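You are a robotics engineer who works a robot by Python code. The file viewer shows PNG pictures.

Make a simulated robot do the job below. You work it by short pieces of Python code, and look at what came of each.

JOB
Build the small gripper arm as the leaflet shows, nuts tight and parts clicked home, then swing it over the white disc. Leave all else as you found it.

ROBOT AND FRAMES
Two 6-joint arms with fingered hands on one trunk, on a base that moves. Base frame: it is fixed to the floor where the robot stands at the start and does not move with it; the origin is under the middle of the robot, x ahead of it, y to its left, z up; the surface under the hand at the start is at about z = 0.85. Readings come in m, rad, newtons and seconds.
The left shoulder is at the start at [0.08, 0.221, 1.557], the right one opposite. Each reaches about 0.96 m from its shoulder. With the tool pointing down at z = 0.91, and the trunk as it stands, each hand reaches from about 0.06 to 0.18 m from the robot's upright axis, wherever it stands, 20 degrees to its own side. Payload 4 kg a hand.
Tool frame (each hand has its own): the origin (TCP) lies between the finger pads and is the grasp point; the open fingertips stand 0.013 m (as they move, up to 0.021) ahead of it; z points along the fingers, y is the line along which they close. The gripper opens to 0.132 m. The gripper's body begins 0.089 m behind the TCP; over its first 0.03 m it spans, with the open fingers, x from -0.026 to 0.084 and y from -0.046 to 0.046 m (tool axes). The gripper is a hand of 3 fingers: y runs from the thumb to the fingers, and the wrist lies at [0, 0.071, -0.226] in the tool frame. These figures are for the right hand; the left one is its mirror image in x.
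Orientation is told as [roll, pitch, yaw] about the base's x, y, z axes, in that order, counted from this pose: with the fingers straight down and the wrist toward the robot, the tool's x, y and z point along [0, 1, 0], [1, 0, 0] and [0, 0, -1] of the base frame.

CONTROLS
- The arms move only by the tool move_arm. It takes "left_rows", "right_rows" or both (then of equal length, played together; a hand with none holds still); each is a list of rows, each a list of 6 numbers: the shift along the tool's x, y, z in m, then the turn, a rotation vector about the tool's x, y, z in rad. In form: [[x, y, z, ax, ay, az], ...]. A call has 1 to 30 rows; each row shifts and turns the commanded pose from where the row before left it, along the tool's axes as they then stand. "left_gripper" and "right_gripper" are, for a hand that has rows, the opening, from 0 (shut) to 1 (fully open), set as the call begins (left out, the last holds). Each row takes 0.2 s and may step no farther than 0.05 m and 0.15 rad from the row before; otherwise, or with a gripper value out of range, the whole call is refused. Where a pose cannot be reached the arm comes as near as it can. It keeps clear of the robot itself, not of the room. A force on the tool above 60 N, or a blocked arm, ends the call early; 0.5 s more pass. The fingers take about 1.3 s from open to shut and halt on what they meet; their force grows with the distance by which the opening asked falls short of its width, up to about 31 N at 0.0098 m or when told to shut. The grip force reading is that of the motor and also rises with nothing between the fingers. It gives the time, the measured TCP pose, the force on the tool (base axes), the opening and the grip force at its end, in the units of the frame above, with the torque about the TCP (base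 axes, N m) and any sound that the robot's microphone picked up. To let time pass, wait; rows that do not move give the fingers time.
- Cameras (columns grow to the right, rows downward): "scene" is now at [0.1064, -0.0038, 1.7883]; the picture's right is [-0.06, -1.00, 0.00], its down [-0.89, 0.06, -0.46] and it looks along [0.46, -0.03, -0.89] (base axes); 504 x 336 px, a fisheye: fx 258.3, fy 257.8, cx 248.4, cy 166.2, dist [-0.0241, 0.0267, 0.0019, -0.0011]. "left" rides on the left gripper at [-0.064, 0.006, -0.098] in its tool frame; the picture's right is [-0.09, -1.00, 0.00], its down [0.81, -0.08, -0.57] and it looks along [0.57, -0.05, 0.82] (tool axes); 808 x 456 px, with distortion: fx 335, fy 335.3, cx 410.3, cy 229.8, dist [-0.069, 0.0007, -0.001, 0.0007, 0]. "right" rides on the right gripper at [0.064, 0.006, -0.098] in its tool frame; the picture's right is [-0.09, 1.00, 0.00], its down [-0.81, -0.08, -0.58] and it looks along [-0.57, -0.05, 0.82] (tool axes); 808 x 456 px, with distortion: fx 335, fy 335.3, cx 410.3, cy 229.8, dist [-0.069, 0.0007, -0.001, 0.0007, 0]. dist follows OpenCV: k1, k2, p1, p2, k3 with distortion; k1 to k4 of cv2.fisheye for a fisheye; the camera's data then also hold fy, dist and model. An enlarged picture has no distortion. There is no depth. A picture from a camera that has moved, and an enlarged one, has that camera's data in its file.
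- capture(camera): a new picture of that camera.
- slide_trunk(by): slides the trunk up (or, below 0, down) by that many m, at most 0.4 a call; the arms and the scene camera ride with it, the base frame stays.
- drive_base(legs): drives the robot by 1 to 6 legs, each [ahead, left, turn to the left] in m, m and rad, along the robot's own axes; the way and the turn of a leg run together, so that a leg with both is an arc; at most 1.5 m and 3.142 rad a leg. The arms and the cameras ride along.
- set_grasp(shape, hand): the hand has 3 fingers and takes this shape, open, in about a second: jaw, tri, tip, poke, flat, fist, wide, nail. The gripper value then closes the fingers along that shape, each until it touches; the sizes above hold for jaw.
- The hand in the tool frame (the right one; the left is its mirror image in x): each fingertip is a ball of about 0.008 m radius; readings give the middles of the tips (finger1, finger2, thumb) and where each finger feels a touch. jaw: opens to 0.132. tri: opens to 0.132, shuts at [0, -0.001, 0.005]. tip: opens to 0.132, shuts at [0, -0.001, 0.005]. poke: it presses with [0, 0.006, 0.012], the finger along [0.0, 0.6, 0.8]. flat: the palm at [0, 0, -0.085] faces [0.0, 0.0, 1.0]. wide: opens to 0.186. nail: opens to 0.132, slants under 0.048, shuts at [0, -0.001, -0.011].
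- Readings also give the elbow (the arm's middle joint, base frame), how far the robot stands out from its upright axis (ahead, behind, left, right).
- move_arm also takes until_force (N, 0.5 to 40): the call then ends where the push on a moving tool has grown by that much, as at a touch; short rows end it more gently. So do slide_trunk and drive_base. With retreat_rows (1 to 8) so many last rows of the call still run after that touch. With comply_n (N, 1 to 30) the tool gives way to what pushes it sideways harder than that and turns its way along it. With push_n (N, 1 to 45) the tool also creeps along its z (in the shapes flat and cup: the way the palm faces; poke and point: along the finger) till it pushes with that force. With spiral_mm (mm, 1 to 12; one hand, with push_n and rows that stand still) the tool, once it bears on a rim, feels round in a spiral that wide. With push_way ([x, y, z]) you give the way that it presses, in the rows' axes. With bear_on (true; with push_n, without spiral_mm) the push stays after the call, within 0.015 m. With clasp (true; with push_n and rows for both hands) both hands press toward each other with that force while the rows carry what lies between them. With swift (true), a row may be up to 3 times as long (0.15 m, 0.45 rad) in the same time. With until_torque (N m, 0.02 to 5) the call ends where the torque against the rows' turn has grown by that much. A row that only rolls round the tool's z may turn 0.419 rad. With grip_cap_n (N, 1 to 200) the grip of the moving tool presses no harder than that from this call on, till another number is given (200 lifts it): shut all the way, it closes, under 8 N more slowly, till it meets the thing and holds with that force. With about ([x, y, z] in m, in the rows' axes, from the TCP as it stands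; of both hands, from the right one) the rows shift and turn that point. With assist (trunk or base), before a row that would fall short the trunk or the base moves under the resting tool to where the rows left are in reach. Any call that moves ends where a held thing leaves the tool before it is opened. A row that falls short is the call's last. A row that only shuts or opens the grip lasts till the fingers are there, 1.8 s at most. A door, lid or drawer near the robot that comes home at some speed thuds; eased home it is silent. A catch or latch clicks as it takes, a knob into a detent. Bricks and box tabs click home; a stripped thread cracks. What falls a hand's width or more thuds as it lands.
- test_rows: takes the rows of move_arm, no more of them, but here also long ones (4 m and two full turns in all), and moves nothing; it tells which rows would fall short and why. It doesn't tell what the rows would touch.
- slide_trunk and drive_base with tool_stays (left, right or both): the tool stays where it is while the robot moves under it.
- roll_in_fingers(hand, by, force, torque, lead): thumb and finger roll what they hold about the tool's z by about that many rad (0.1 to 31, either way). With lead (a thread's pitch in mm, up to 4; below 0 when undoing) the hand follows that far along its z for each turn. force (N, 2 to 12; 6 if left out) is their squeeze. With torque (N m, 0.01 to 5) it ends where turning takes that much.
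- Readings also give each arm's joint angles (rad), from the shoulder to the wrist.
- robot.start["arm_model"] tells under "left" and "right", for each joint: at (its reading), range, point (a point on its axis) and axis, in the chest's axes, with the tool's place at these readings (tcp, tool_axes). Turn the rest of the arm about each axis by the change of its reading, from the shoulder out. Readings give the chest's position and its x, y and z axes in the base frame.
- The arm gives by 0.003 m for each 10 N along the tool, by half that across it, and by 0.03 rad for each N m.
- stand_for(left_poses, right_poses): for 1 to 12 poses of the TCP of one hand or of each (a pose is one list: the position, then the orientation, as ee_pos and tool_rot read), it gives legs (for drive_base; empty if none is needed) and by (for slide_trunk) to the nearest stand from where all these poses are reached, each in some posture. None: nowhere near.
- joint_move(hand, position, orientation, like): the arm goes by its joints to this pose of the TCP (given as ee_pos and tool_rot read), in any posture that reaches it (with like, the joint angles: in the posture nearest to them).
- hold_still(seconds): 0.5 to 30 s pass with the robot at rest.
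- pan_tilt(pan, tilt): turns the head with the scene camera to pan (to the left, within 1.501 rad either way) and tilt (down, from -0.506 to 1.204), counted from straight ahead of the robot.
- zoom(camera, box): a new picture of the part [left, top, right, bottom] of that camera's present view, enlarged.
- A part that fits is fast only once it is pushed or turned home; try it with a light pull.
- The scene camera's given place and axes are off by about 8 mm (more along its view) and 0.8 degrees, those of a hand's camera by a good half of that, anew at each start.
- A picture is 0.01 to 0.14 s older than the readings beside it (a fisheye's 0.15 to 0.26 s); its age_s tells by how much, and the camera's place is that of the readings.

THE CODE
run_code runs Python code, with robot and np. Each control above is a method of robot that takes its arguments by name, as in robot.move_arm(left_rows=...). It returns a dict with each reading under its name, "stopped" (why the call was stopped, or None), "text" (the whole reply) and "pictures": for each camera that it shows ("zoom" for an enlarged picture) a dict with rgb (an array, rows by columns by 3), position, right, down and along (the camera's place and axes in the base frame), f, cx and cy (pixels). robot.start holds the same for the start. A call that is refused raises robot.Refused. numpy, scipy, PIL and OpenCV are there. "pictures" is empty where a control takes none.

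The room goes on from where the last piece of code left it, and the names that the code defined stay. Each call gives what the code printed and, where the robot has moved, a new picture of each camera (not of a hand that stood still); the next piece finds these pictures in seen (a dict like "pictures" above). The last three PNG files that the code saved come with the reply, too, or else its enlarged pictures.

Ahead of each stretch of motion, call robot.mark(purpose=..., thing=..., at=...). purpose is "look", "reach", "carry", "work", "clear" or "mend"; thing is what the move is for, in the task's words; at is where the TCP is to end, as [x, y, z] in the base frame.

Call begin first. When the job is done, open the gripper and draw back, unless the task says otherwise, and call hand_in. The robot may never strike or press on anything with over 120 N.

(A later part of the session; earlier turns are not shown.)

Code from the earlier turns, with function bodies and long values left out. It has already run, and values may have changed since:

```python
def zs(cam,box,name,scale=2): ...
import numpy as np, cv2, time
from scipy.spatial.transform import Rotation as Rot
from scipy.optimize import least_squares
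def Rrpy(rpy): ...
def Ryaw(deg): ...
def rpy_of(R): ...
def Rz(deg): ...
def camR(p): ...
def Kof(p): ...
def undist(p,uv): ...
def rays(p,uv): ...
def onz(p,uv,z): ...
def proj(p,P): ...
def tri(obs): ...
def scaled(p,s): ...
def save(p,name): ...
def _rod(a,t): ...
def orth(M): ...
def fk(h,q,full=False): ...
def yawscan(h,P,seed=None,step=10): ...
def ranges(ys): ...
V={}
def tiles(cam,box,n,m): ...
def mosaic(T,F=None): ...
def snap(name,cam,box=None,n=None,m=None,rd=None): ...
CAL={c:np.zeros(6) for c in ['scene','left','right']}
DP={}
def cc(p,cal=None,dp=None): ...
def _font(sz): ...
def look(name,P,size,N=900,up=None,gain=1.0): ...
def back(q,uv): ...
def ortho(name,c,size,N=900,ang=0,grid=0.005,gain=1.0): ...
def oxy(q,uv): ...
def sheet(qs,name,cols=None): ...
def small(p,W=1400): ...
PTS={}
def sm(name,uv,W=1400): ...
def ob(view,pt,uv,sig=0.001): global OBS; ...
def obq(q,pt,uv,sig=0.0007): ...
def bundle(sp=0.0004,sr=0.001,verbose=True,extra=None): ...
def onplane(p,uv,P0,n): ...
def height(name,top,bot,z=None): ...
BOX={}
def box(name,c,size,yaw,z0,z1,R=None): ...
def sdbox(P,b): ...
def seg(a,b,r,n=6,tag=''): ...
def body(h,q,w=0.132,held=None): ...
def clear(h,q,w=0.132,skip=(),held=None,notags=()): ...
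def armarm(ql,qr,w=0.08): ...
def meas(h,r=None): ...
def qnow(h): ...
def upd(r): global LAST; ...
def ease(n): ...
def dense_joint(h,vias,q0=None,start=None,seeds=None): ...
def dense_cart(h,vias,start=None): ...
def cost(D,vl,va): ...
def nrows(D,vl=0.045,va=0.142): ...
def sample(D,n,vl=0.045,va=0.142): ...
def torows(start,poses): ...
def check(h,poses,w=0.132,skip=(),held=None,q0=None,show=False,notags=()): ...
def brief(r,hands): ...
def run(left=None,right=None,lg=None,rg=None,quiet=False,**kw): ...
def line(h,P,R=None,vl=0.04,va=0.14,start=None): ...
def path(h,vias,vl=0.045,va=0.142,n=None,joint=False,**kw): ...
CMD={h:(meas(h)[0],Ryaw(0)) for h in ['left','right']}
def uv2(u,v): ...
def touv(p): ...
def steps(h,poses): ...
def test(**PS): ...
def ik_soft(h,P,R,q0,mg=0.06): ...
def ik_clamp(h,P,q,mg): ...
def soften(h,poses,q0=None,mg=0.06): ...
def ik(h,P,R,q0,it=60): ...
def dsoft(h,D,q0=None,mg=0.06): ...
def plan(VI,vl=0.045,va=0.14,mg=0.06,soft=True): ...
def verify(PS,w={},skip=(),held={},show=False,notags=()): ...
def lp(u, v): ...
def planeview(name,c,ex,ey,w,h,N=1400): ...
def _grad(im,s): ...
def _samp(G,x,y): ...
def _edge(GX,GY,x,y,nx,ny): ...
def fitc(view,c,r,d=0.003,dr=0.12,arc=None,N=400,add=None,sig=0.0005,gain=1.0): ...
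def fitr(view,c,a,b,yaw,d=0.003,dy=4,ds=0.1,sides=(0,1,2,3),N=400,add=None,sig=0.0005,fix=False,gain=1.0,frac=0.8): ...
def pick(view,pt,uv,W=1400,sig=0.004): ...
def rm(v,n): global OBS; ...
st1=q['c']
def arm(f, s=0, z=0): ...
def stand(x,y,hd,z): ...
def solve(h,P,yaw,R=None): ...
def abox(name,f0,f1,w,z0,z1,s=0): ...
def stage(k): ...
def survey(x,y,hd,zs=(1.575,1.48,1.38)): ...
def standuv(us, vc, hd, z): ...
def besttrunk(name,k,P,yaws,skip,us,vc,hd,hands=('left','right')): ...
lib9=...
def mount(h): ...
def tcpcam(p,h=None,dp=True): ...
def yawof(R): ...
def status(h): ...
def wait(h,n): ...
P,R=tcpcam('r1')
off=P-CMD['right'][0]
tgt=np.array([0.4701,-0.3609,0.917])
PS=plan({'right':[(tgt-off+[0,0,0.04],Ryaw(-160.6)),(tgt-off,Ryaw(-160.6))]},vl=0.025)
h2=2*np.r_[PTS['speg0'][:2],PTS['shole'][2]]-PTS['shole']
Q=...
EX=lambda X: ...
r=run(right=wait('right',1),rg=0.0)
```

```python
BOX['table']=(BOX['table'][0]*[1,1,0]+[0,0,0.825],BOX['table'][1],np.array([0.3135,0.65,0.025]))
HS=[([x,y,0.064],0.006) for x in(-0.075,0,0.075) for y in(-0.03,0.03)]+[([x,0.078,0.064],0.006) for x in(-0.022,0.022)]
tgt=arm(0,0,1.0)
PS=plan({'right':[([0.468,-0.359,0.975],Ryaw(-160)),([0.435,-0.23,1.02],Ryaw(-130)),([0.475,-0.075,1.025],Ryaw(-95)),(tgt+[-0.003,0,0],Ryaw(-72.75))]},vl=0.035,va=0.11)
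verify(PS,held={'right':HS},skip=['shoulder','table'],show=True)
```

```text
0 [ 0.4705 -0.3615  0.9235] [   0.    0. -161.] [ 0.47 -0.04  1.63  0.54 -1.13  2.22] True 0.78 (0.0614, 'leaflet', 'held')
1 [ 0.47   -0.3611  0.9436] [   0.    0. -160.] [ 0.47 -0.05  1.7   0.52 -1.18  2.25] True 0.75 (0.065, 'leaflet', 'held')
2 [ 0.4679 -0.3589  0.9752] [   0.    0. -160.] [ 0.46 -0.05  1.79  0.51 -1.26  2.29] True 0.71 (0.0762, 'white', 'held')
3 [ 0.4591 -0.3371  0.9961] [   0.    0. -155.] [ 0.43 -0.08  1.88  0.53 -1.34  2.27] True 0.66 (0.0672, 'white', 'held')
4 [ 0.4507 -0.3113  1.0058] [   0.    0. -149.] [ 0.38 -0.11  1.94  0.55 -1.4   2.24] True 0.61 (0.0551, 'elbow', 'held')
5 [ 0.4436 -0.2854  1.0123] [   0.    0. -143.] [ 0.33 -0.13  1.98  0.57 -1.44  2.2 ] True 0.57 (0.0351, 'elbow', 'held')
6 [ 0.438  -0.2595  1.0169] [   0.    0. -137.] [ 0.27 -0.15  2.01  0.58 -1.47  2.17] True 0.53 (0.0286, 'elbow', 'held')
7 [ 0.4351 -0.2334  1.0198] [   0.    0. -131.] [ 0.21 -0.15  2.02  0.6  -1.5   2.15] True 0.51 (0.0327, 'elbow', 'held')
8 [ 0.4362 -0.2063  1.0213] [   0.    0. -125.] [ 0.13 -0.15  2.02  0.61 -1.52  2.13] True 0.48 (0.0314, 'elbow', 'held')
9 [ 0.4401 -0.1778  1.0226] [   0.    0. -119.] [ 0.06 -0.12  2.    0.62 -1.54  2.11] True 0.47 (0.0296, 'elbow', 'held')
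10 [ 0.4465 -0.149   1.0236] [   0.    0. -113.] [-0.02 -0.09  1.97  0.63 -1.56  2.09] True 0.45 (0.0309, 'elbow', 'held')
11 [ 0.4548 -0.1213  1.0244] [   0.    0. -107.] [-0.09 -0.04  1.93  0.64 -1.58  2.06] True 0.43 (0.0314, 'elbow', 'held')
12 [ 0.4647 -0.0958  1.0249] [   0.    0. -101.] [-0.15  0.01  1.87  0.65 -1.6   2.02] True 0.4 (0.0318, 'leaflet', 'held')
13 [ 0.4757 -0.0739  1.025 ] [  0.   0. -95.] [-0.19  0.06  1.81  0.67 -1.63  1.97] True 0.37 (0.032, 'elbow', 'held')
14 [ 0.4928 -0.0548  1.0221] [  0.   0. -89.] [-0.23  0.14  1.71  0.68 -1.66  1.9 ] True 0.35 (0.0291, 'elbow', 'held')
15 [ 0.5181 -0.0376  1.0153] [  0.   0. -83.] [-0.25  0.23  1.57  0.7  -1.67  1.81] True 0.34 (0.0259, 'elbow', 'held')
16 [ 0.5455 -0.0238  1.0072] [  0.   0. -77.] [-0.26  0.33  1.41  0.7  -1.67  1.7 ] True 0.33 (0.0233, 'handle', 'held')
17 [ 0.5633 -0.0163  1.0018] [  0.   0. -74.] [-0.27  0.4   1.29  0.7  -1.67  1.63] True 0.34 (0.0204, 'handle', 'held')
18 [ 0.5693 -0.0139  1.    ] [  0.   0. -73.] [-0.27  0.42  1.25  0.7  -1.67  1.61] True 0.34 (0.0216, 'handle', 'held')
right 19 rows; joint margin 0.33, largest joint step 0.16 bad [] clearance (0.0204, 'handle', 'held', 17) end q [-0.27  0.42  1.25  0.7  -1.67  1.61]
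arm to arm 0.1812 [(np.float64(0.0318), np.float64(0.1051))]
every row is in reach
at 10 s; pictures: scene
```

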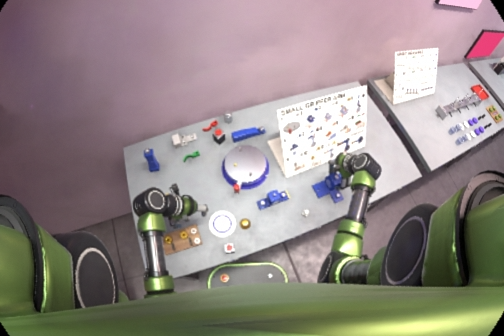

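```python
robot.mark(purpose='carry',thing='blue shoulder part onto the turntable studs (step 2)',at=arm(0,0,0.955).tolist())
r=run(right=PS['right']);del BOX['shoulder']
status('right')
snap('r3','right');snap('s2','scene',box=[205,125,305,215],n=2,m=2);save(small(V['r3']),'a.png');save(small(V['s2'],1000),'b.png')
```

```text
t=13.8 stopped: None {'right_touch': [[0.0114, 0.0258, 0.0057], [-0.0114, 0.0263, 0.0046], [-0.0002, -0.026, 0.0033]], "right joints allow a turn about the tool's z of": [1.222, -0.524]}
  right [ 0.566  -0.0127  1.0034] [ -0.17   0.   -72.99] err mm [-3.3  1.2  3.4] F [-0.9, 0.7, -4.3] M [0.01, 0.02, -0.01] w 0.0468 grip 31.0 q [-0.27  0.4   1.29  0.7  -1.68  1.63] chest z 1.5572
right cam tcp [ 0.5673 -0.0118  1.0002] [ -0.05  -0.03 -72.91] | read [ 0.566  -0.0127  1.0034] [ -0.17   0.   -72.99] | cmd [ 0.5693 -0.0139  1.    ] [  0.     0.   -72.75] | cam-cmd [-2.   2.1  0.2] read-cmd [-3.3  1.2  3.4]
at 14 s; pictures: scene, right, a.png, b.png
```

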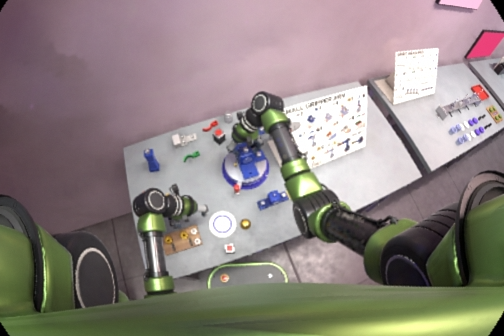

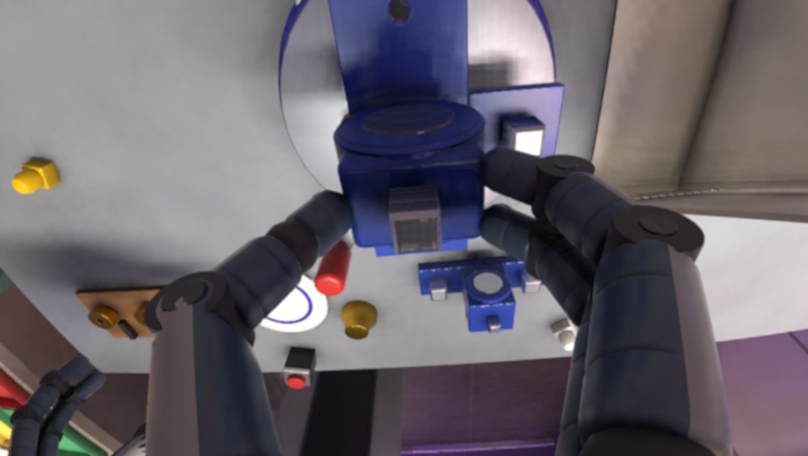

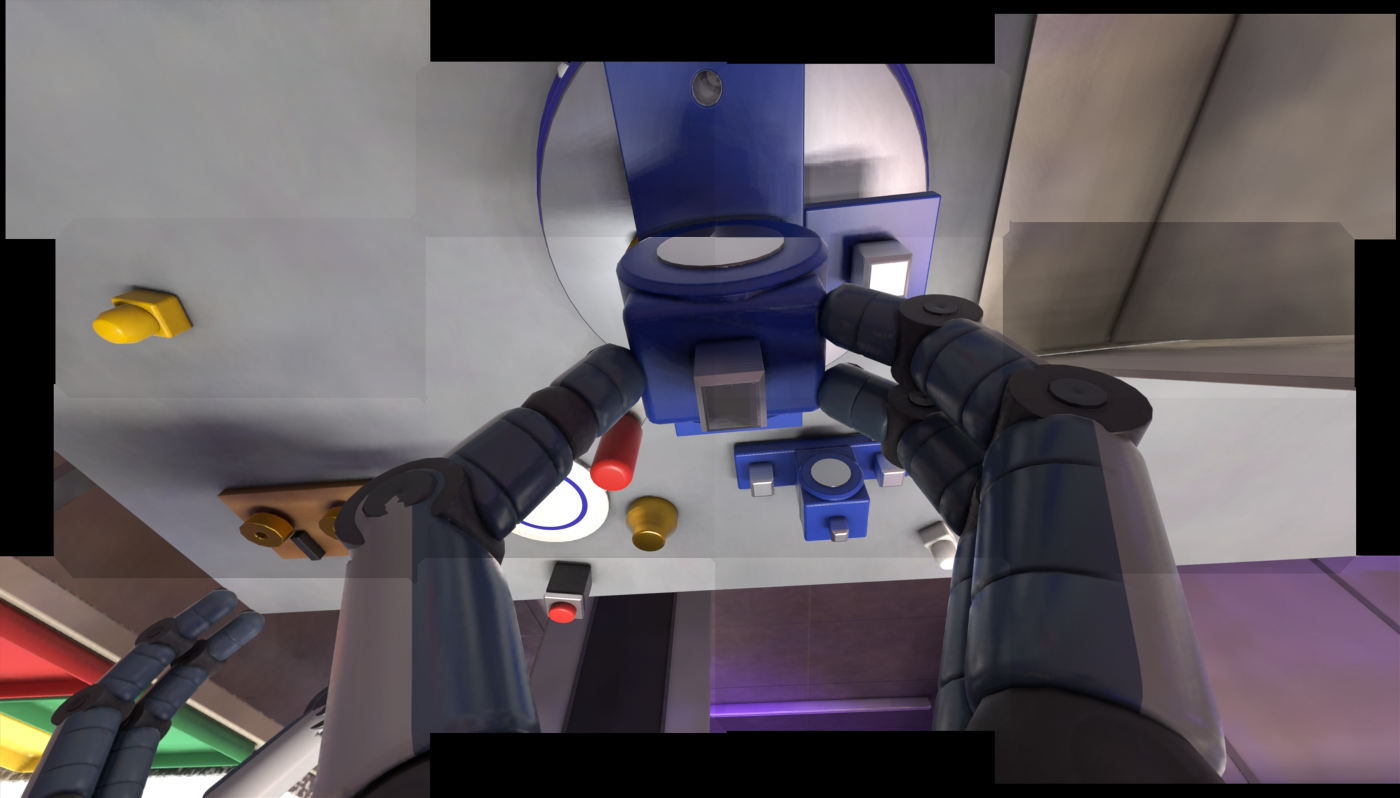

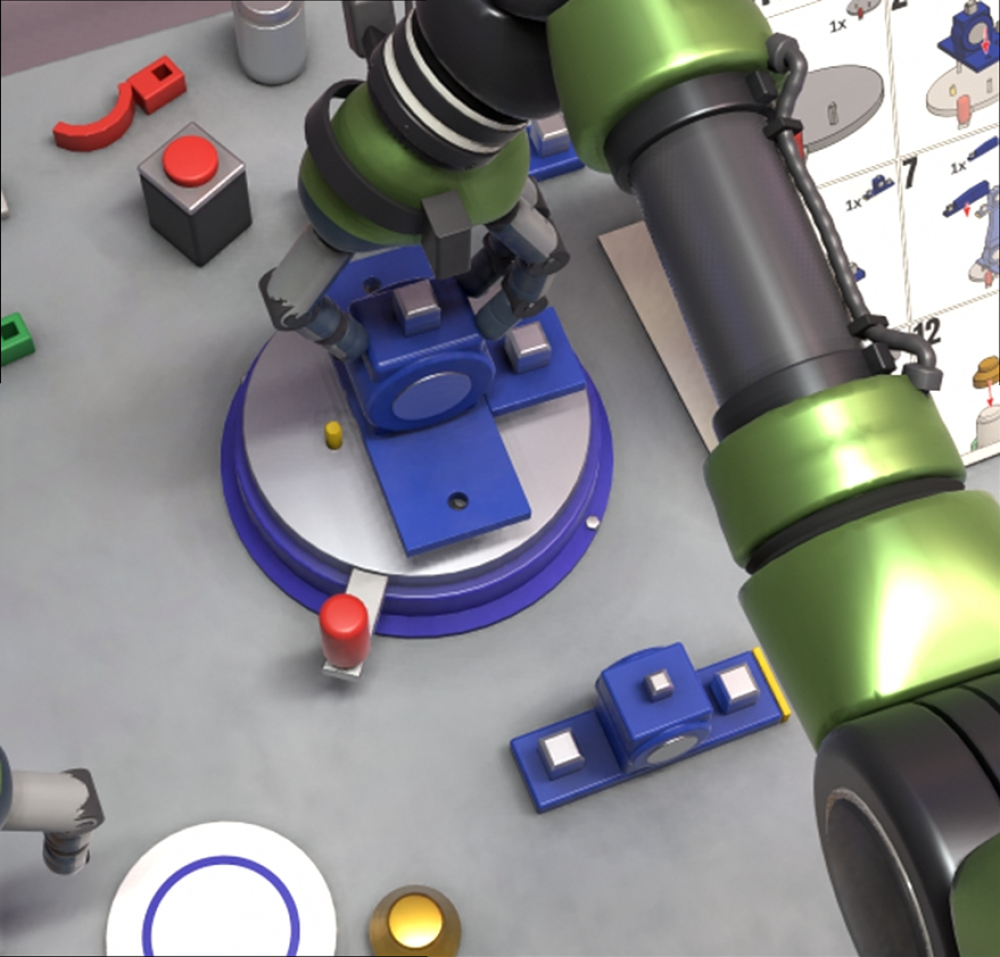

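```python
pts={'h_far':((371,286),(707,87)),'p0':((413,297),(732,408)),'p1':((529,341),(890,279))}
G={}
for n,(a,b) in pts.items():
    G[n],e=tri([(cc('s2'),sm('s2',a,1000)),(cc('r3'),sm('r3',b))]);print(n,G[n],e)
G['h_near']=onz(cc('s2'),sm('s2',(458,501),1000),G['h_far'][2])
Q=[fitc('s2',G['h_far'],0.0046,N=300),fitc('r3',G['h_far'],0.005,N=300),fitc('s2',G['h_near'],0.0046,N=300),fitr('s2',G['p0'],0.0125,0.0125,17,N=300),fitr('r3',G['p0'],0.0125,0.0125,17,N=300),
   fitr('s2',G['p1'],0.0125,0.0125,17,N=300),fitr('r3',G['p1'],0.0125,0.0125,17,N=300,sides=(0,1,3))]
for v in ['s2','r3']:
    for n,a in [('epeg1',0.0125),('epeg0',0.0068),('epeg2',0.0125)]: Q.append(fitr(v,PTS[n],a,a,18,N=300,d=0.002))
    Q.append(fitc(v,PTS['lid'],0.0114,N=300))
sheet(Q,'a.png',5)
sheet([look('r3',G['h_far'],0.02,600,gain=1.5)],'b.png')
```

```text
h_far [0.6245 0.0057 0.9262] [0.0011 0.0011]
p0 [ 0.5666 -0.0131  1.0117] [0.0004 0.0004]
p1 [ 0.5826 -0.0673  0.9402] [0. 0.]
at 14 s; pictures: a.png, b.png
```

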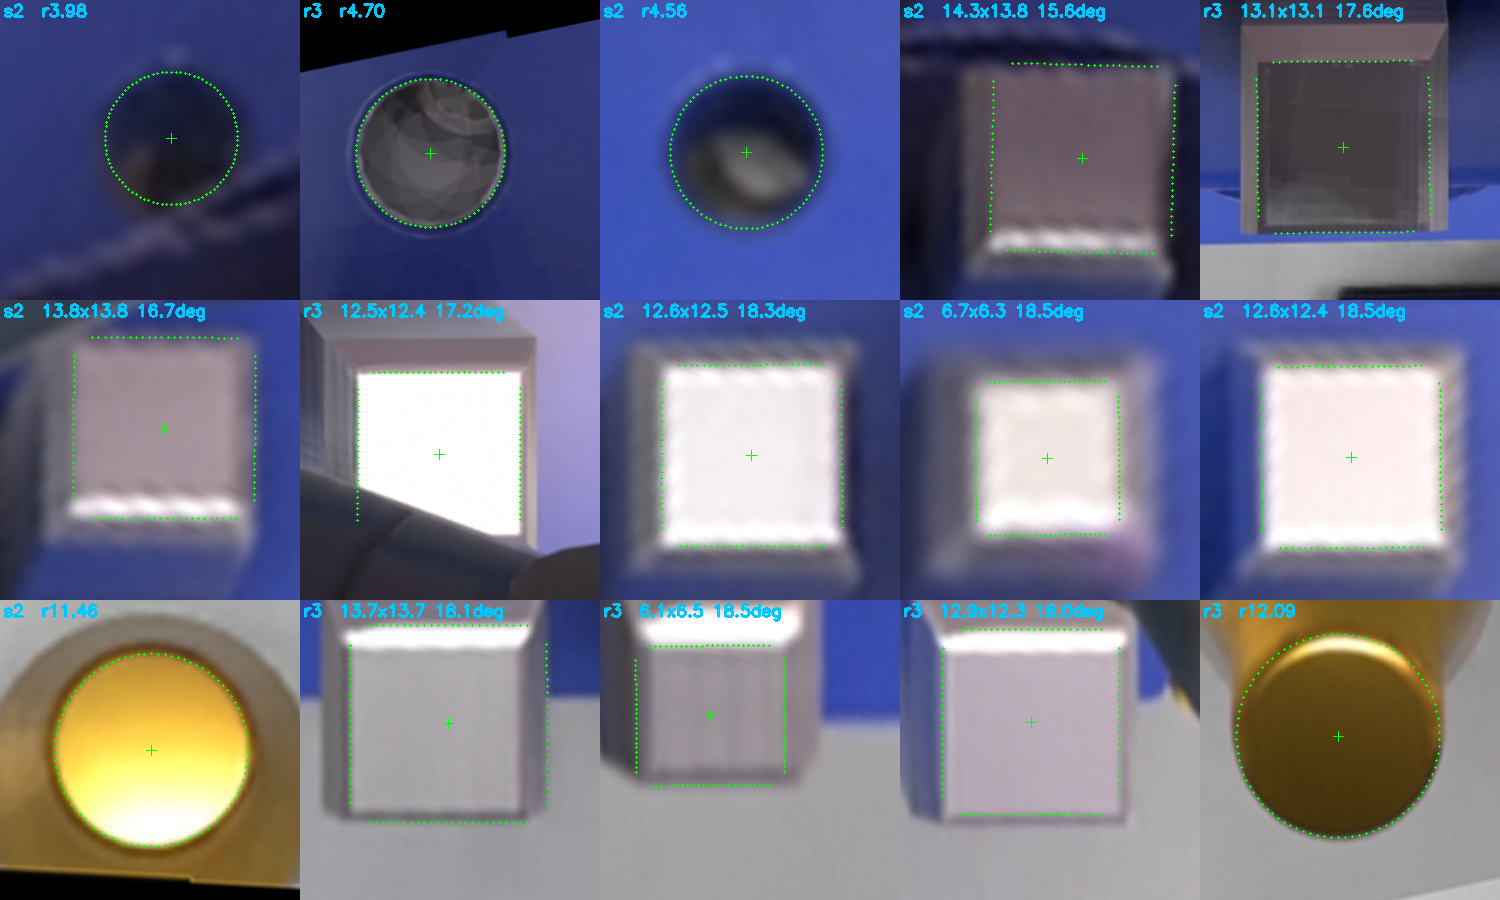

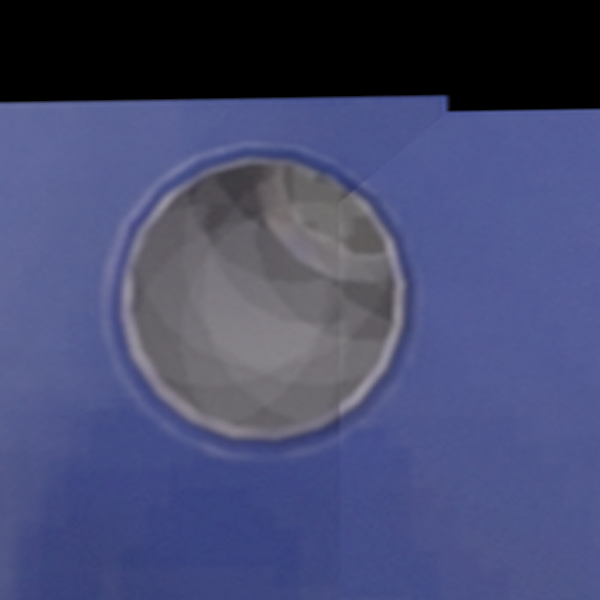

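```python
for i,n in zip((7,8,9,10),('epeg1','epeg0','epeg2','lid')): obq(Q[i],n,Q[i]['uv'],0.0003)
obq(Q[11],'epeg1',(137,127),0.001);obq(Q[12],'epeg0',(112,106),0.001);obq(Q[13],'epeg2',(131,131),0.001)
bundle(extra=EX,sp=0.0007,sr=0.0015,verbose=False)
print({c:(CAL[c]*1000).round(1) for c in CAL},{v:(DP[v]*1000).round(1) for v in DP})
lib10=r'''
def fitpose(obs,P0,R0_,prior=(0.02,0.2)):
    """obs: (view, model point, uv in mosaic, sigma); returns P,R of the part"""
    dat=[(cc(v)['position'],rays(cc(v),uv)[0],np.array(m,float),s) for v,m,uv,s in obs]
    def f(x):
        R=Rot.from_rotvec(x[3:]).as_matrix()@R0_;r=[]
        for o,d,m,s in dat:
            e=P0+x[:3]+R@m-o;r.append((e/np.linalg.norm(e)-d)/s)
        return np.r_[np.ravel(r),x[:3]/prior[0],x[3:]/prior[1]]
    s=least_squares(f,np.zeros(6),x_scale=0.001);x=s.x;sd=np.sqrt(np.diag(np.linalg.inv(s.jac.T@s.jac)))
    R=Rot.from_rotvec(x[3:]).as_matrix()@R0_;print('pose',P0+x[:3],'turn deg',np.degrees(x[3:]).round(2),'sd mm/deg',(sd[:3]*1000).round(2),np.degrees(sd[3:]).round(2),'res',np.linalg.norm(s.fun[:-6].reshape(-1,3),axis=1).round(1))
    return P0+x[:3],R
def mq(q,m,uv=None,s=0.0007): return (q['src'],m,back(q,q['uv'] if uv is None else uv),s)
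'''
open('lib10.py','w').write(lib10); exec(lib10)
# shoulder frame: x to the far stud, y to the front, z up, origin under its middle
HF,HN,P0_,P1_=[0.06,0,0.006],[-0.06,0,0.006],[0,0,0.0897],[0,-0.056,0.024]
O=[mq(Q[1],HF),mq(Q[2],HN,s=0.0003),mq(Q[3],P0_,(178,163),0.0005),mq(Q[4],P0_,(145,143),0.001),mq(Q[5],P1_,(162,130),0.0005),mq(Q[6],P1_)]
Ps,Rs=fitpose(O,arm(0,0,0.925),Rz(17.25))
print('holes',Ps+Rs@[0.06,0,0],Ps+Rs@[-0.06,0,0],'tab',Ps+Rs@[0,-0.078,0])
q=fitc('s1',st1,0.003);st1=onz(cc('s1'),back(q,q['uv']),PTS['stud2'][2]);print('studs',st1,PTS['stud2'])
Pt,Rt=tcpcam('r3');print('tcp',Pt,'part in tool',Rt.T@(Ps-Pt))
sheet([look('r3',Ps+Rs@[0,0,0.06],0.09,800,gain=1.4),look('s2',Ps+Rs@[0,0,0.06],0.11,800,gain=1.4)],'a.png')
```

```text
{'scene': array([ -9.6,  -2.1,  -8.4,  -6.9,  -1.3, -17. ]), 'left': array([-0.4, -2.5, -4.3, -1.7, -3.4,  2.6]), 'right': array([ 1.7, -4. , -1. , -0.8,  1.6,  0.3])} {'l0': array([ 0.1,  0. , -0.3,  0.1, -0. ,  0.1]), 'r0': array([-0.3,  0.4,  1.2, -0.2,  0.1,  0.7]), 's0': array([-0.1,  0.2, -0.1,  0. ,  0. , -0.2]), 'l1': array([ 0.4,  0.1,  0.4,  0.1,  0. , -0.3]), 'r1': array([-0.8,  0. , -1.5, -0.5,  0.2, -0.8]), 's1': array([ 0. ,  0.2,  0. , -0. ,  0.1,  0.2]), 'r2': array([-0.2, -0.4, -0.1,  0.6, -0.2, -0.3]), 'r3': array([-0.3,  0.5,  0.3, -0.1, -0.3,  0.4]), 's2': array([ 0. , -0.2,  0.3,  0. ,  0. ,  0.1])}
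pose [ 0.567  -0.0115  0.9216] turn deg [ 1.22 -0.39 -0.13] sd mm/deg [0.11 0.12 0.25] [0.1  0.16 0.1 ] res [2.4 1.9 3.1 0.9 3.5 1.6]
holes [0.6243 0.0062 0.9224] [ 0.5097 -0.0291  0.9209] tab [ 0.59   -0.086   0.9202]
studs [0.6297 0.0041 0.9146] [ 0.5149 -0.0314  0.9146]
tcp [ 0.5672 -0.0122  1.0006] part in tool [ 0.0002 -0.0008  0.0789]
at 14 s; pictures: a.png
```

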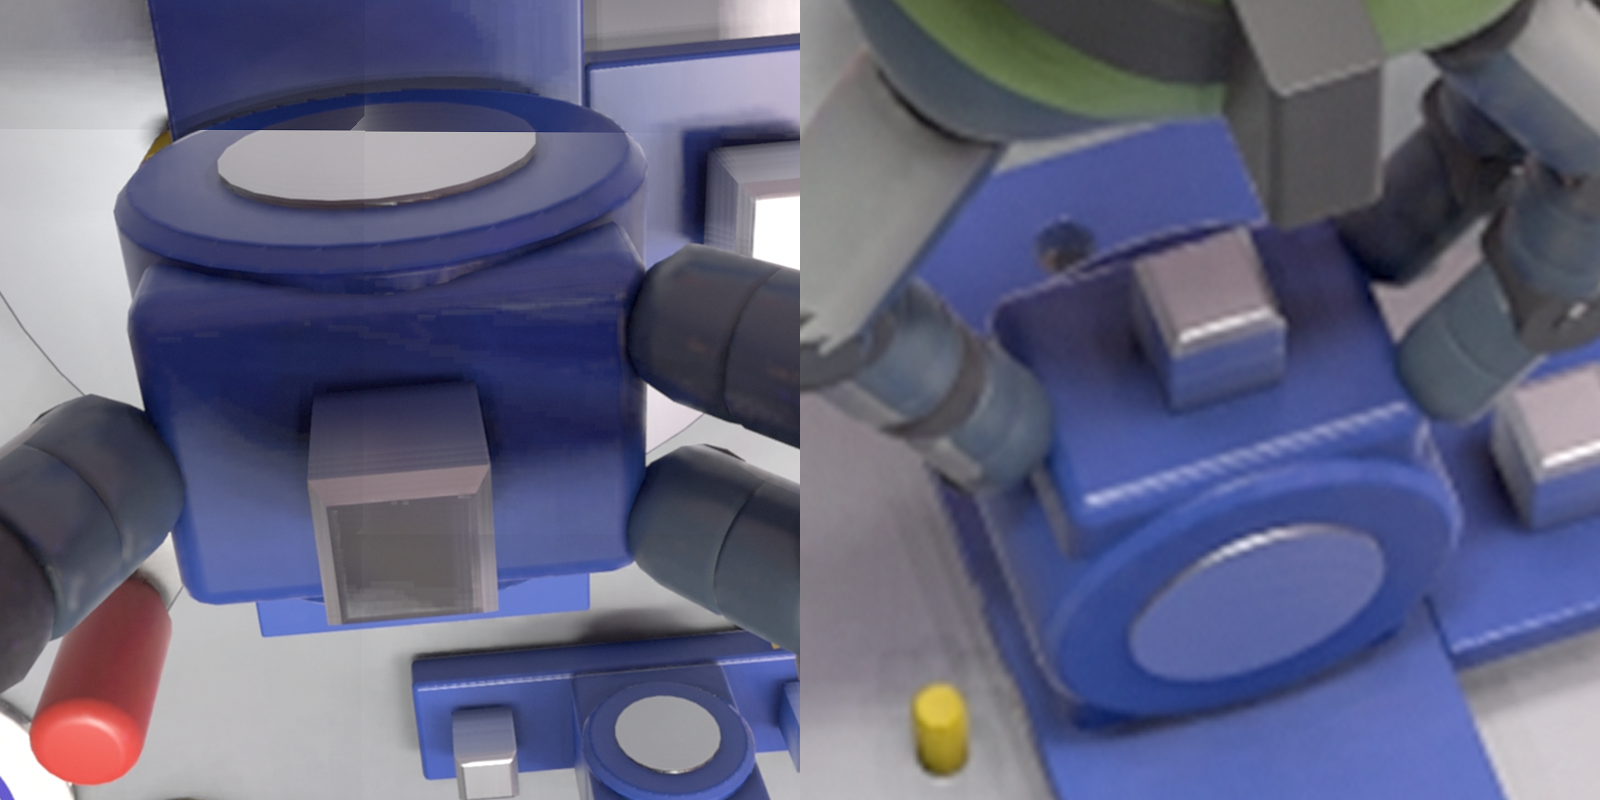

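```python
P,R=CMD['right'];P1=P+[0.0052,-0.0022,0]
poses=[(P1,R),(P1+[0,0,-0.001],R)]+[(P1+[0,0,-0.001-0.0042*k],R) for k in range(1,11)]
r=run(right=poses,until_force=7)
status('right')
```

```text
t=15.6 stopped: stopped in row 6 (right hand): the force on the tool changed by as much as was asked; the commanded pose now lies on the row's line, as far along as the tool got {'right_touch': [[0.012, 0.026, 0.0051], [-0.0119, 0.0263, 0.0051], [0.0001, -0.0261, 0.0034]], "right joints allow a turn about the tool's z of": [1.222, -0.698], 'stopped in row 6 (right hand)': "the force on the tool changed by as much as was asked; the commanded pose now lies on the row's line, as far along as the tool got"}
  right [ 0.5737 -0.0156  0.9957] [ -0.06   0.   -72.99] err mm [-0.8  0.5 38.7] F [0.2, -0.3, -3.4] M [0.01, 0.0, -0.03] w 0.0473 grip 31.0 q [-0.26  0.42  1.25  0.7  -1.66  1.6 ] chest z 1.5571
right cam tcp [ 0.5738 -0.0144  0.9938] [ -0.06  -0.05 -72.88] | read [ 0.5737 -0.0156  0.9957] [ -0.06   0.   -72.99] | cmd [ 0.5745 -0.0161  0.957 ] [  0.     0.   -72.75] | cam-cmd [-0.7  1.7 36.8] read-cmd [-0.8  0.5 38.7]
at 16 s; pictures: scene, right
```

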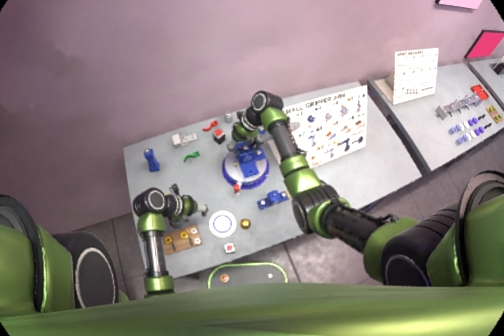

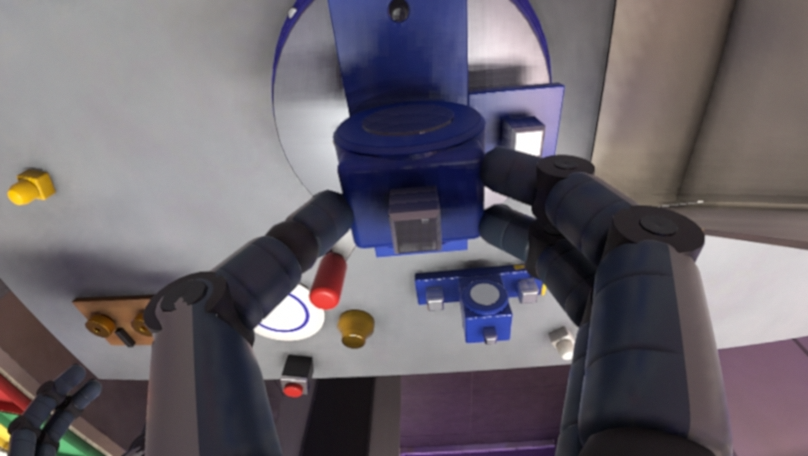

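```python
lib11=r'''
def zoomat(name,cam,P,size,n=1):
    """sharp picture of the surroundings of P, kept as a view"""
    p=robot.capture(camera=cam)['pictures'][cam];q=dict(p);q['cam']=cam;q['name']=None;q=cc(q);uv=proj(q,P);D=np.linalg.norm(np.asarray(P)-q['position'])
    hw=max(size/2/D*p['f']*1.2,(42 if cam=='scene' else 38));W,H=(504,336) if cam=='scene' else (808,456);ax=1 if cam=='scene' else 1.75
    b=[max(0,uv[0]-hw*ax),max(0,uv[1]-hw),min(W,uv[0]+hw*ax),min(H,uv[1]+hw)]
    return snap(name,cam,box=b,n=n,m=n)
def sync(h,dz):
    """after a stop: the commanded height is where the tool got"""
    p=robot.capture(camera=h)['pictures'][h];P,R=tcpcam(p,h);CMD[h]=(np.r_[CMD[h][0][:2],P[2]-dz],CMD[h][1])
'''
open('lib11.py','w').write(lib11); exec(lib11)
sync('right',0.0002)
hf=np.array([0.6297,0.0041,0.921]);hn=np.array([0.5149,-0.0314,0.921])
zoomat('t1','right',hf,0.02);zoomat('t2','scene',hn,0.03);zoomat('t3','left',hn,0.03) if False else None
Q=[ortho('t1',hf,0.016,600,ang=17.25,grid=0.001,gain=1.5),ortho('t2',hn,0.016,600,ang=17.25,grid=0.001,gain=1.5)]
sheet(Q,'a.png');print(fitc('t2',hn,0.0046)['c'],fitc('t1',hf,0.0047)['c'])
```

```text
[ 0.5184 -0.0301  0.921 ] [0.6311 0.004  0.921 ]
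at 16 s; pictures: a.png
```

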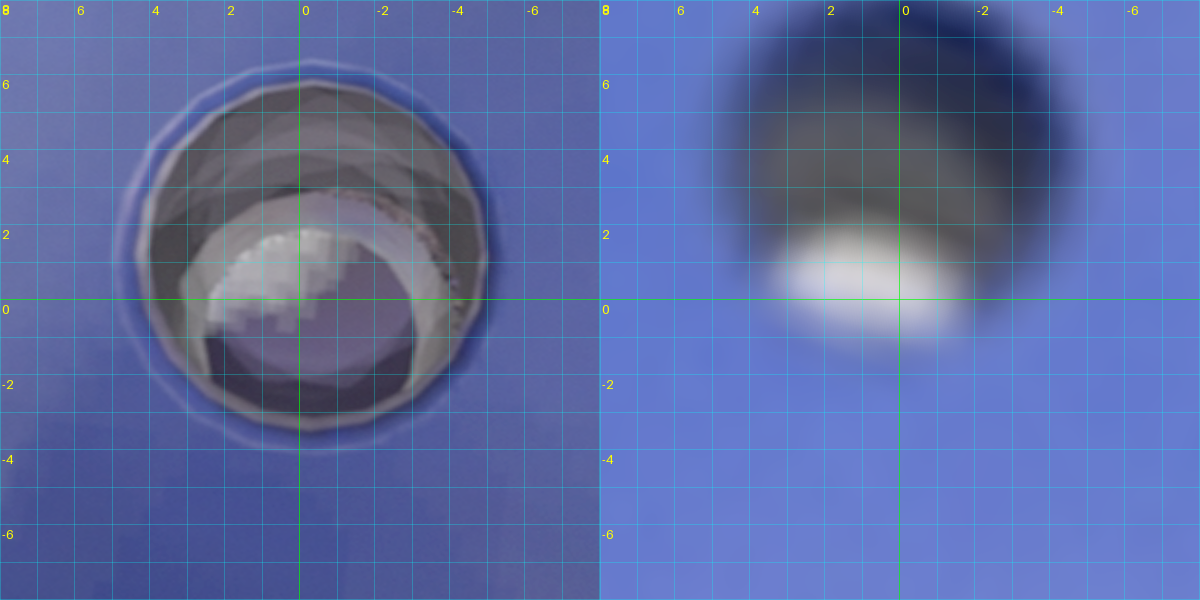

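```python
P,R=CMD['right'];P1=P+Rz(17.25)@[-0.0023,0.0001,0.0005]
poses=[(P1,R),(P1,R)]+[(P1+[0,0,-0.001],R)]+[(P1+[0,0,-0.001-0.004*k],R) for k in range(1,10)]
r=run(right=poses,until_force=7)
if r['stopped']: sync('right',0.0002)
status('right')
```

```text
t=18.4 stopped: stopped in row 11 (right hand): the force on the tool changed by as much as was asked; the commanded pose now lies on the row's line, as far along as the tool got {'right_touch': [[0.0119, 0.026, 0.0044], [-0.0116, 0.0262, 0.0052], [0.0001, -0.0265, 0.0029]], "right joints allow a turn about the tool's z of": [1.222, -0.873], 'stopped in row 11 (right hand)': "the force on the tool changed by as much as was asked; the commanded pose now lies on the row's line, as far along as the tool got"}
  right [ 0.5711 -0.0155  0.9717] [ -0.06  -0.17 -72.94] err mm [-1.2  1.2 14.6] F [0.9, 0.9, -1.3] M [-0.09, 0.03, 0.06] w 0.0472 grip 31.2 q [-0.26  0.41  1.18  0.7  -1.61  1.56] chest z 1.5571
right cam tcp [ 0.5715 -0.0148  0.9699] [ -0.06  -0.23 -72.88] | read [ 0.5711 -0.0155  0.9717] [ -0.06  -0.17 -72.94] | cmd [ 0.5723 -0.0167  0.9697] [  0.     0.   -72.75] | cam-cmd [-0.8  1.9  0.2] read-cmd [-1.2  1.2  2. ]
at 18 s; pictures: scene, right
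```

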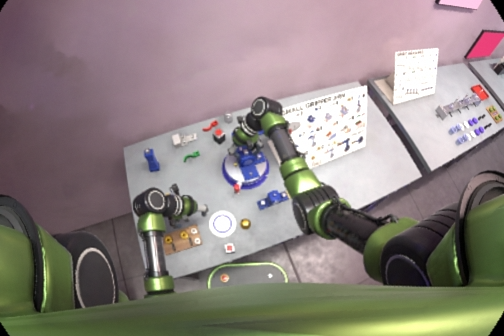

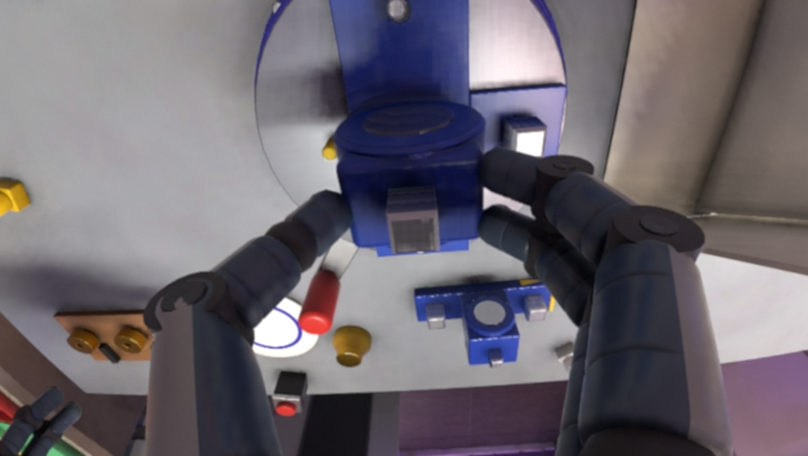

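```python
P,R=CMD['right']
r=run(right=[(P+[0,0,-0.002*k],R) for k in (1,2)]+[(P+[0,0,-0.004],R)]*2)
status('right')
zoomat('t2','scene',arm(0,0,0.9),0.2);save(small(V['t2'],1000),'a.png')
```

```text
t=19.2 stopped: None {'left_mean force': [-0.48, -0.23, -0.08], 'right_mean force': [-0.33, 1.16, 7.1], 'right_touch': [[0.0124, 0.0259, 0.0046], [-0.0122, 0.0263, 0.0049], [-0.0002, -0.0274, 0.0034]], "right joints allow a turn about the tool's z of": [1.222, -1.047]}
  right [ 0.571  -0.0151  0.9702] [  0.    -0.17 -73.05] err mm [-1.3  1.6  4.5] F [-1.4, 0.9, 8.2] M [-0.1, -0.03, 0.09] w 0.0473 grip 30.8 q [-0.26  0.41  1.18  0.7  -1.6   1.55] chest z 1.5578
right cam tcp [ 0.5718 -0.0158  0.9698] [  0.11  -0.21 -72.95] | read [ 0.571  -0.0151  0.9702] [  0.    -0.17 -73.05] | cmd [ 0.5723 -0.0167  0.9657] [  0.     0.   -72.75] | cam-cmd [-0.4  0.9  4. ] read-cmd [-1.3  1.6  4.5]
at 19 s; pictures: scene, a.png
```

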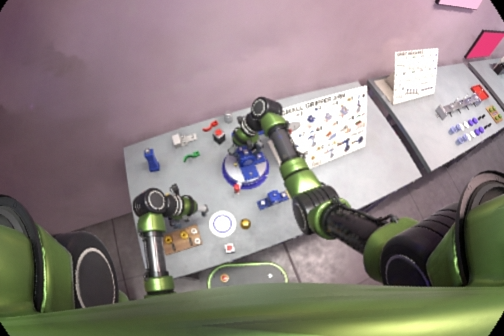

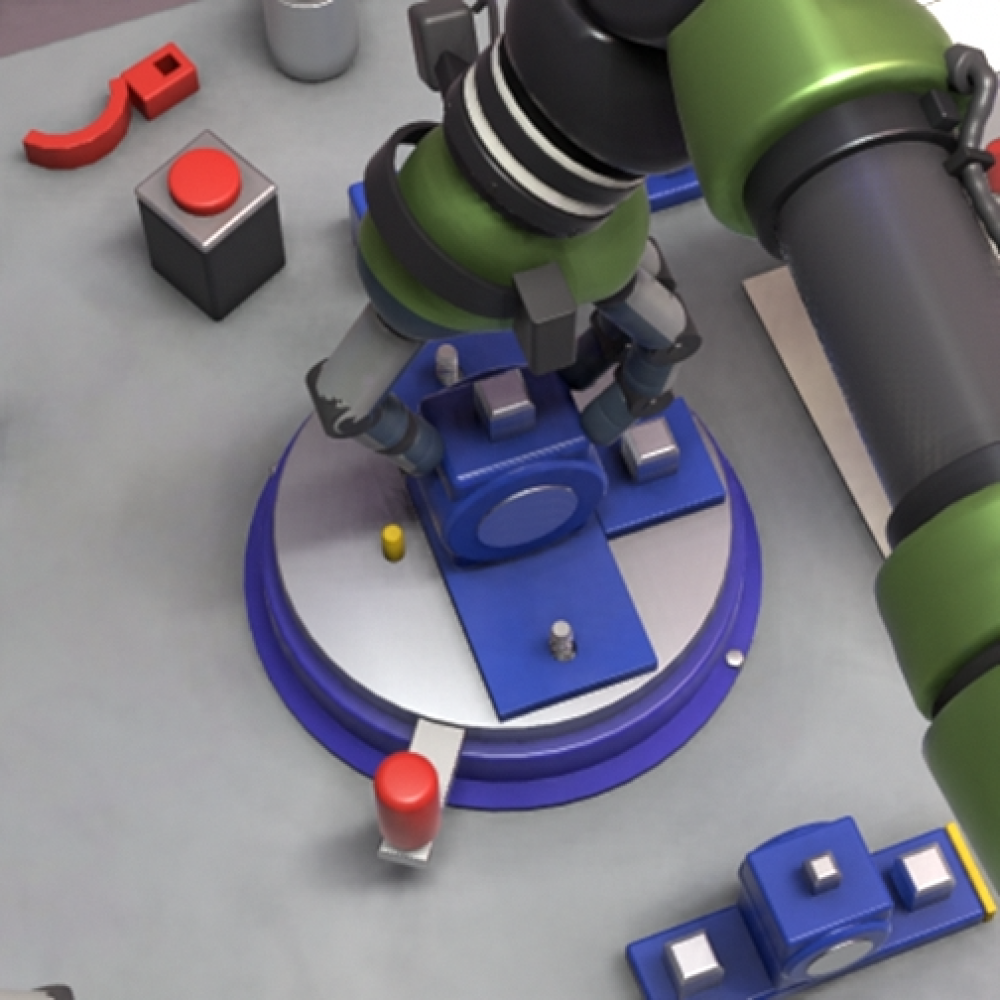

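```python
stage(1)
robot.mark(purpose='clear',thing='blue shoulder part',at=[0.43,-0.22,1.04])
P,R=CMD['right']
r=run(right=[(P+[0,0,0.003],R)]*3,rg=0.56)
PS=plan({'right':[(P+[0,0,0.05],R),([0.49,-0.085,1.045],Ryaw(-73)),([0.41,-0.215,1.03],Ryaw(-68))]})
verify(PS,skip=['m_sh'])
print(clear('right',check('right',PS['right'][3:])[0],0.074))
```

```text
t=20.4 stopped: None {'left_mean force': [-0.01, 0.14, -0.13], 'right_mean force': [-0.4, 0.22, 0.97], "right joints allow a turn about the tool's z of": [1.222, -0.873]}
  right [ 0.5703 -0.0166  0.9695] [ -0.06  -0.06 -73.05] err mm [-2.   0.1  0.8] F [-0.1, -0.7, 0.0] M [0.02, 0.01, 0.0] w 0.0717 grip 0.0 q [-0.26  0.41  1.18  0.7  -1.6   1.55] chest z 1.5567
right 10 rows; joint margin 0.06, largest joint step 0.17 bad [] clearance (0.056, 'studs', 'tip', 0) end q [ 0.16 -0.03  1.92  0.73 -1.95  1.36]
arm to arm 0.1981 [(np.float64(0.0394), np.float64(0.0753))]
every row is in reach

right 7 rows; joint margin 0.06, largest joint step 0.37 bad [] clearance (0.0435, 'leaflet', 'tip', 0) end q [ 0.16 -0.03  1.92  0.73 -1.95  1.36]
(0.0558, 'm_sh', 'tip')
at 20 s; pictures: scene, right
```

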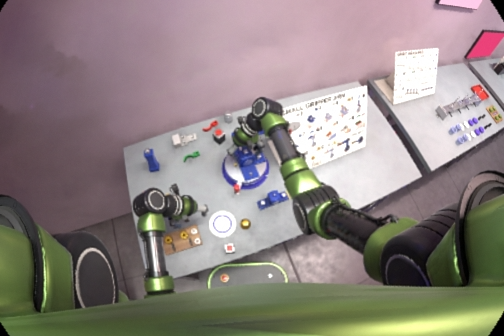

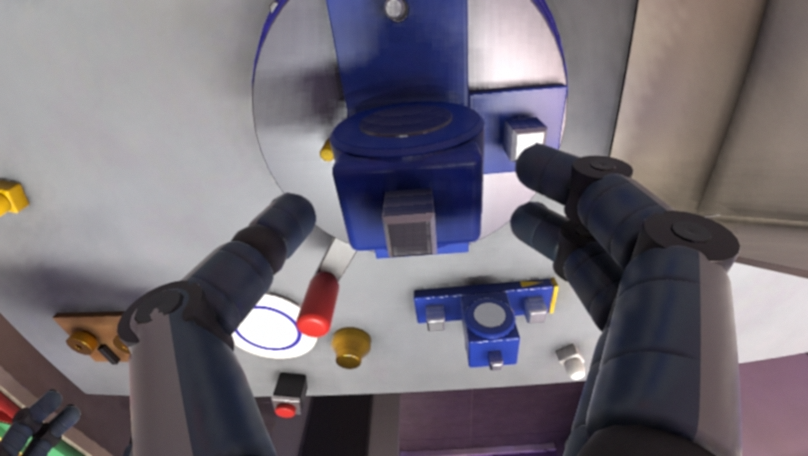

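```python
snap('r4','right',box=[200,0,620,420],n=2,m=4)
r=run(right=PS['right'])
robot.mark(purpose='reach',thing='first washer (step 3)',at=[0.311,0.195,0.86])
r=robot.set_grasp(shape='nail',hand='left');upd(r);brief(r,['left']);print(r['left_fingertips'])
```

```text
t=22.8 stopped: None {"right joints allow a turn about the tool's z of": [1.571, 0.0]}
  right [ 0.4574 -0.2105  1.0317] [  9.57  -1.6  -76.15] err mm [-1.  -0.4  0.7] F [0.9, -1.0, -0.1] M [-0.01, 0.0, 0.0] w 0.0718 grip 0.0 q [ 0.17 -0.04  1.94  0.73 -1.96  1.36] chest z 1.5557
t=23.7 stopped: None {}
  left [0.3313 0.1858 0.9601] [  0.06   0.   107.95] err mm [-3.7  0.8  0.1] F [-0.1, -0.3, 0.3] M [-0.01, 0.02, 0.01] w 0.1302 grip 0.1 q [ 0.14 -0.4   2.06  0.69 -1.52  1.75] chest z 1.5557
[[-0.0127, 0.0734, 0.0052], [0.0121, 0.0734, 0.0054], [-0.0001, -0.0745, 0.0039]]
at 24 s; pictures: scene, right, left, 210_zoom.png, 211_zoom.png, 212_zoom.png
```

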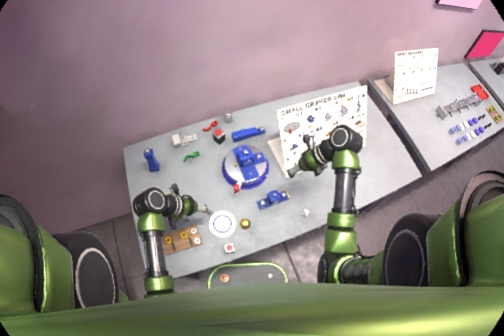

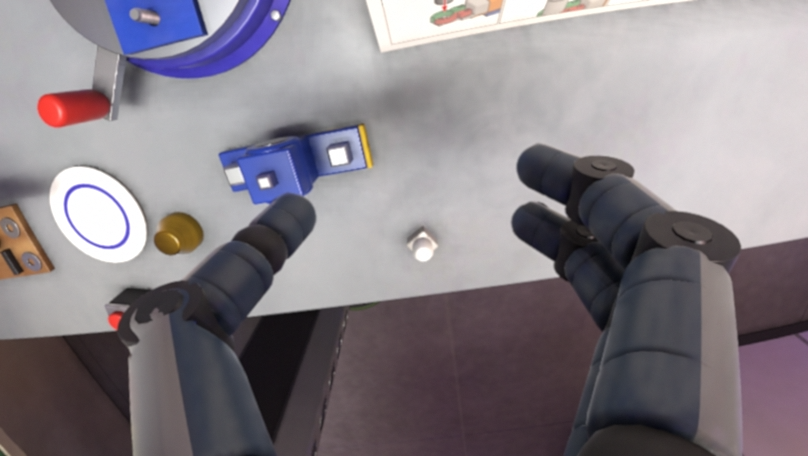

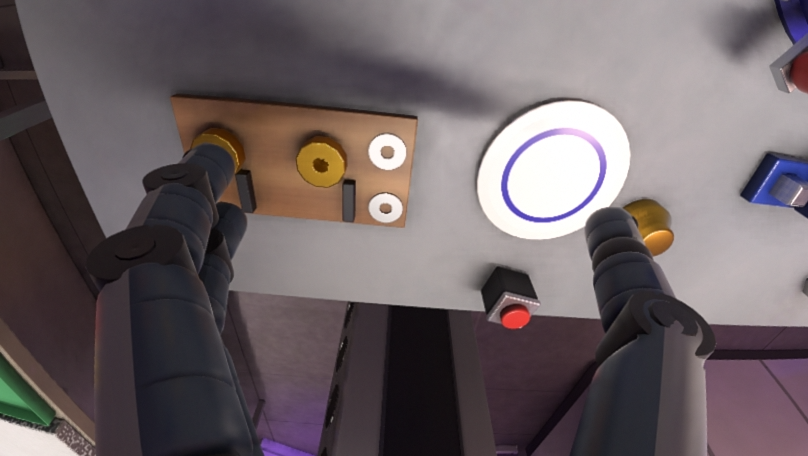

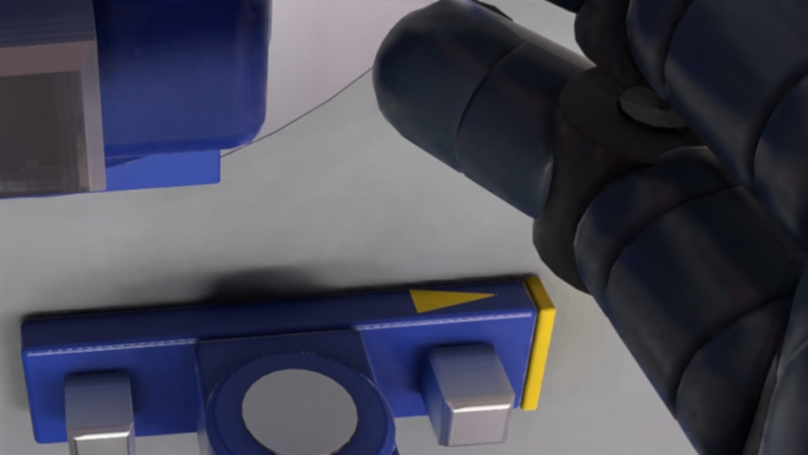

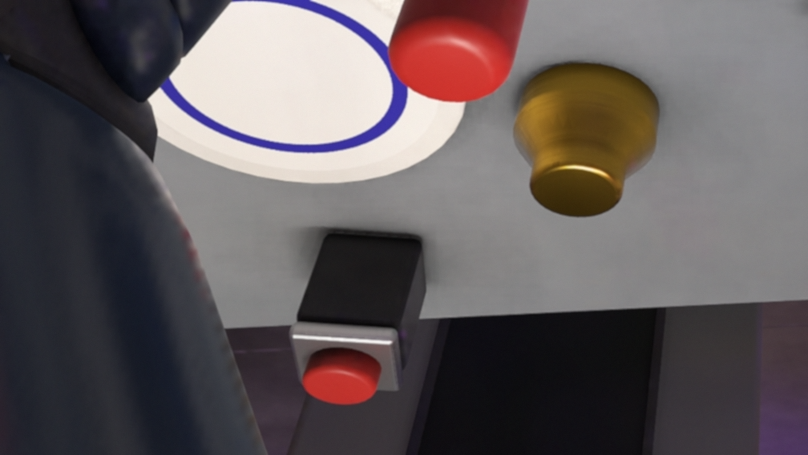

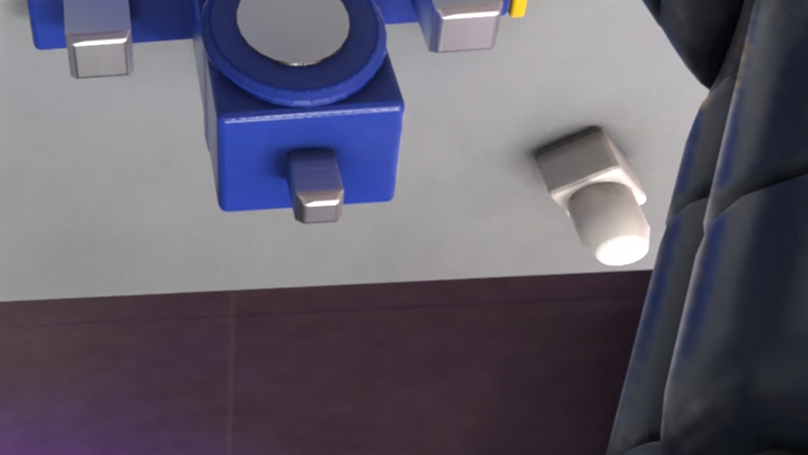

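```python
snap('r5','right',box=[0,0,520,340],n=3,m=3);snap('s3','scene',box=[160,125,305,260],n=3,m=2)
sheet([ortho('l1',[0.292,0.205,0.8563],0.11,900,ang=0),ortho('s3',[0.292,0.205,0.8563],0.11,900,ang=0)],'a.png')
for y in [35,40,45,50,55,60]:
    print(y,[round(float(solve('left',[0.314,0.194,z],y)[1]),2) for z in(0.86,0.875,0.89)],[round(float(solve('left',[0.275,0.18,z],y)[1]),2) for z in(0.86,0.875,0.89)])
```

```text
35 [0.02, -0.02, -0.06] [0.05, 0.01, -0.03]
40 [0.05, 0.01, -0.03] [0.08, 0.04, 0.0]
45 [0.08, 0.04, -0.0] [0.11, 0.07, 0.04]
50 [0.11, 0.07, 0.03] [0.15, 0.11, 0.07]
55 [0.15, 0.11, 0.07] [0.18, 0.15, 0.11]
60 [0.18, 0.15, 0.11] [0.22, 0.19, 0.15]
at 24 s; pictures: a.png
```

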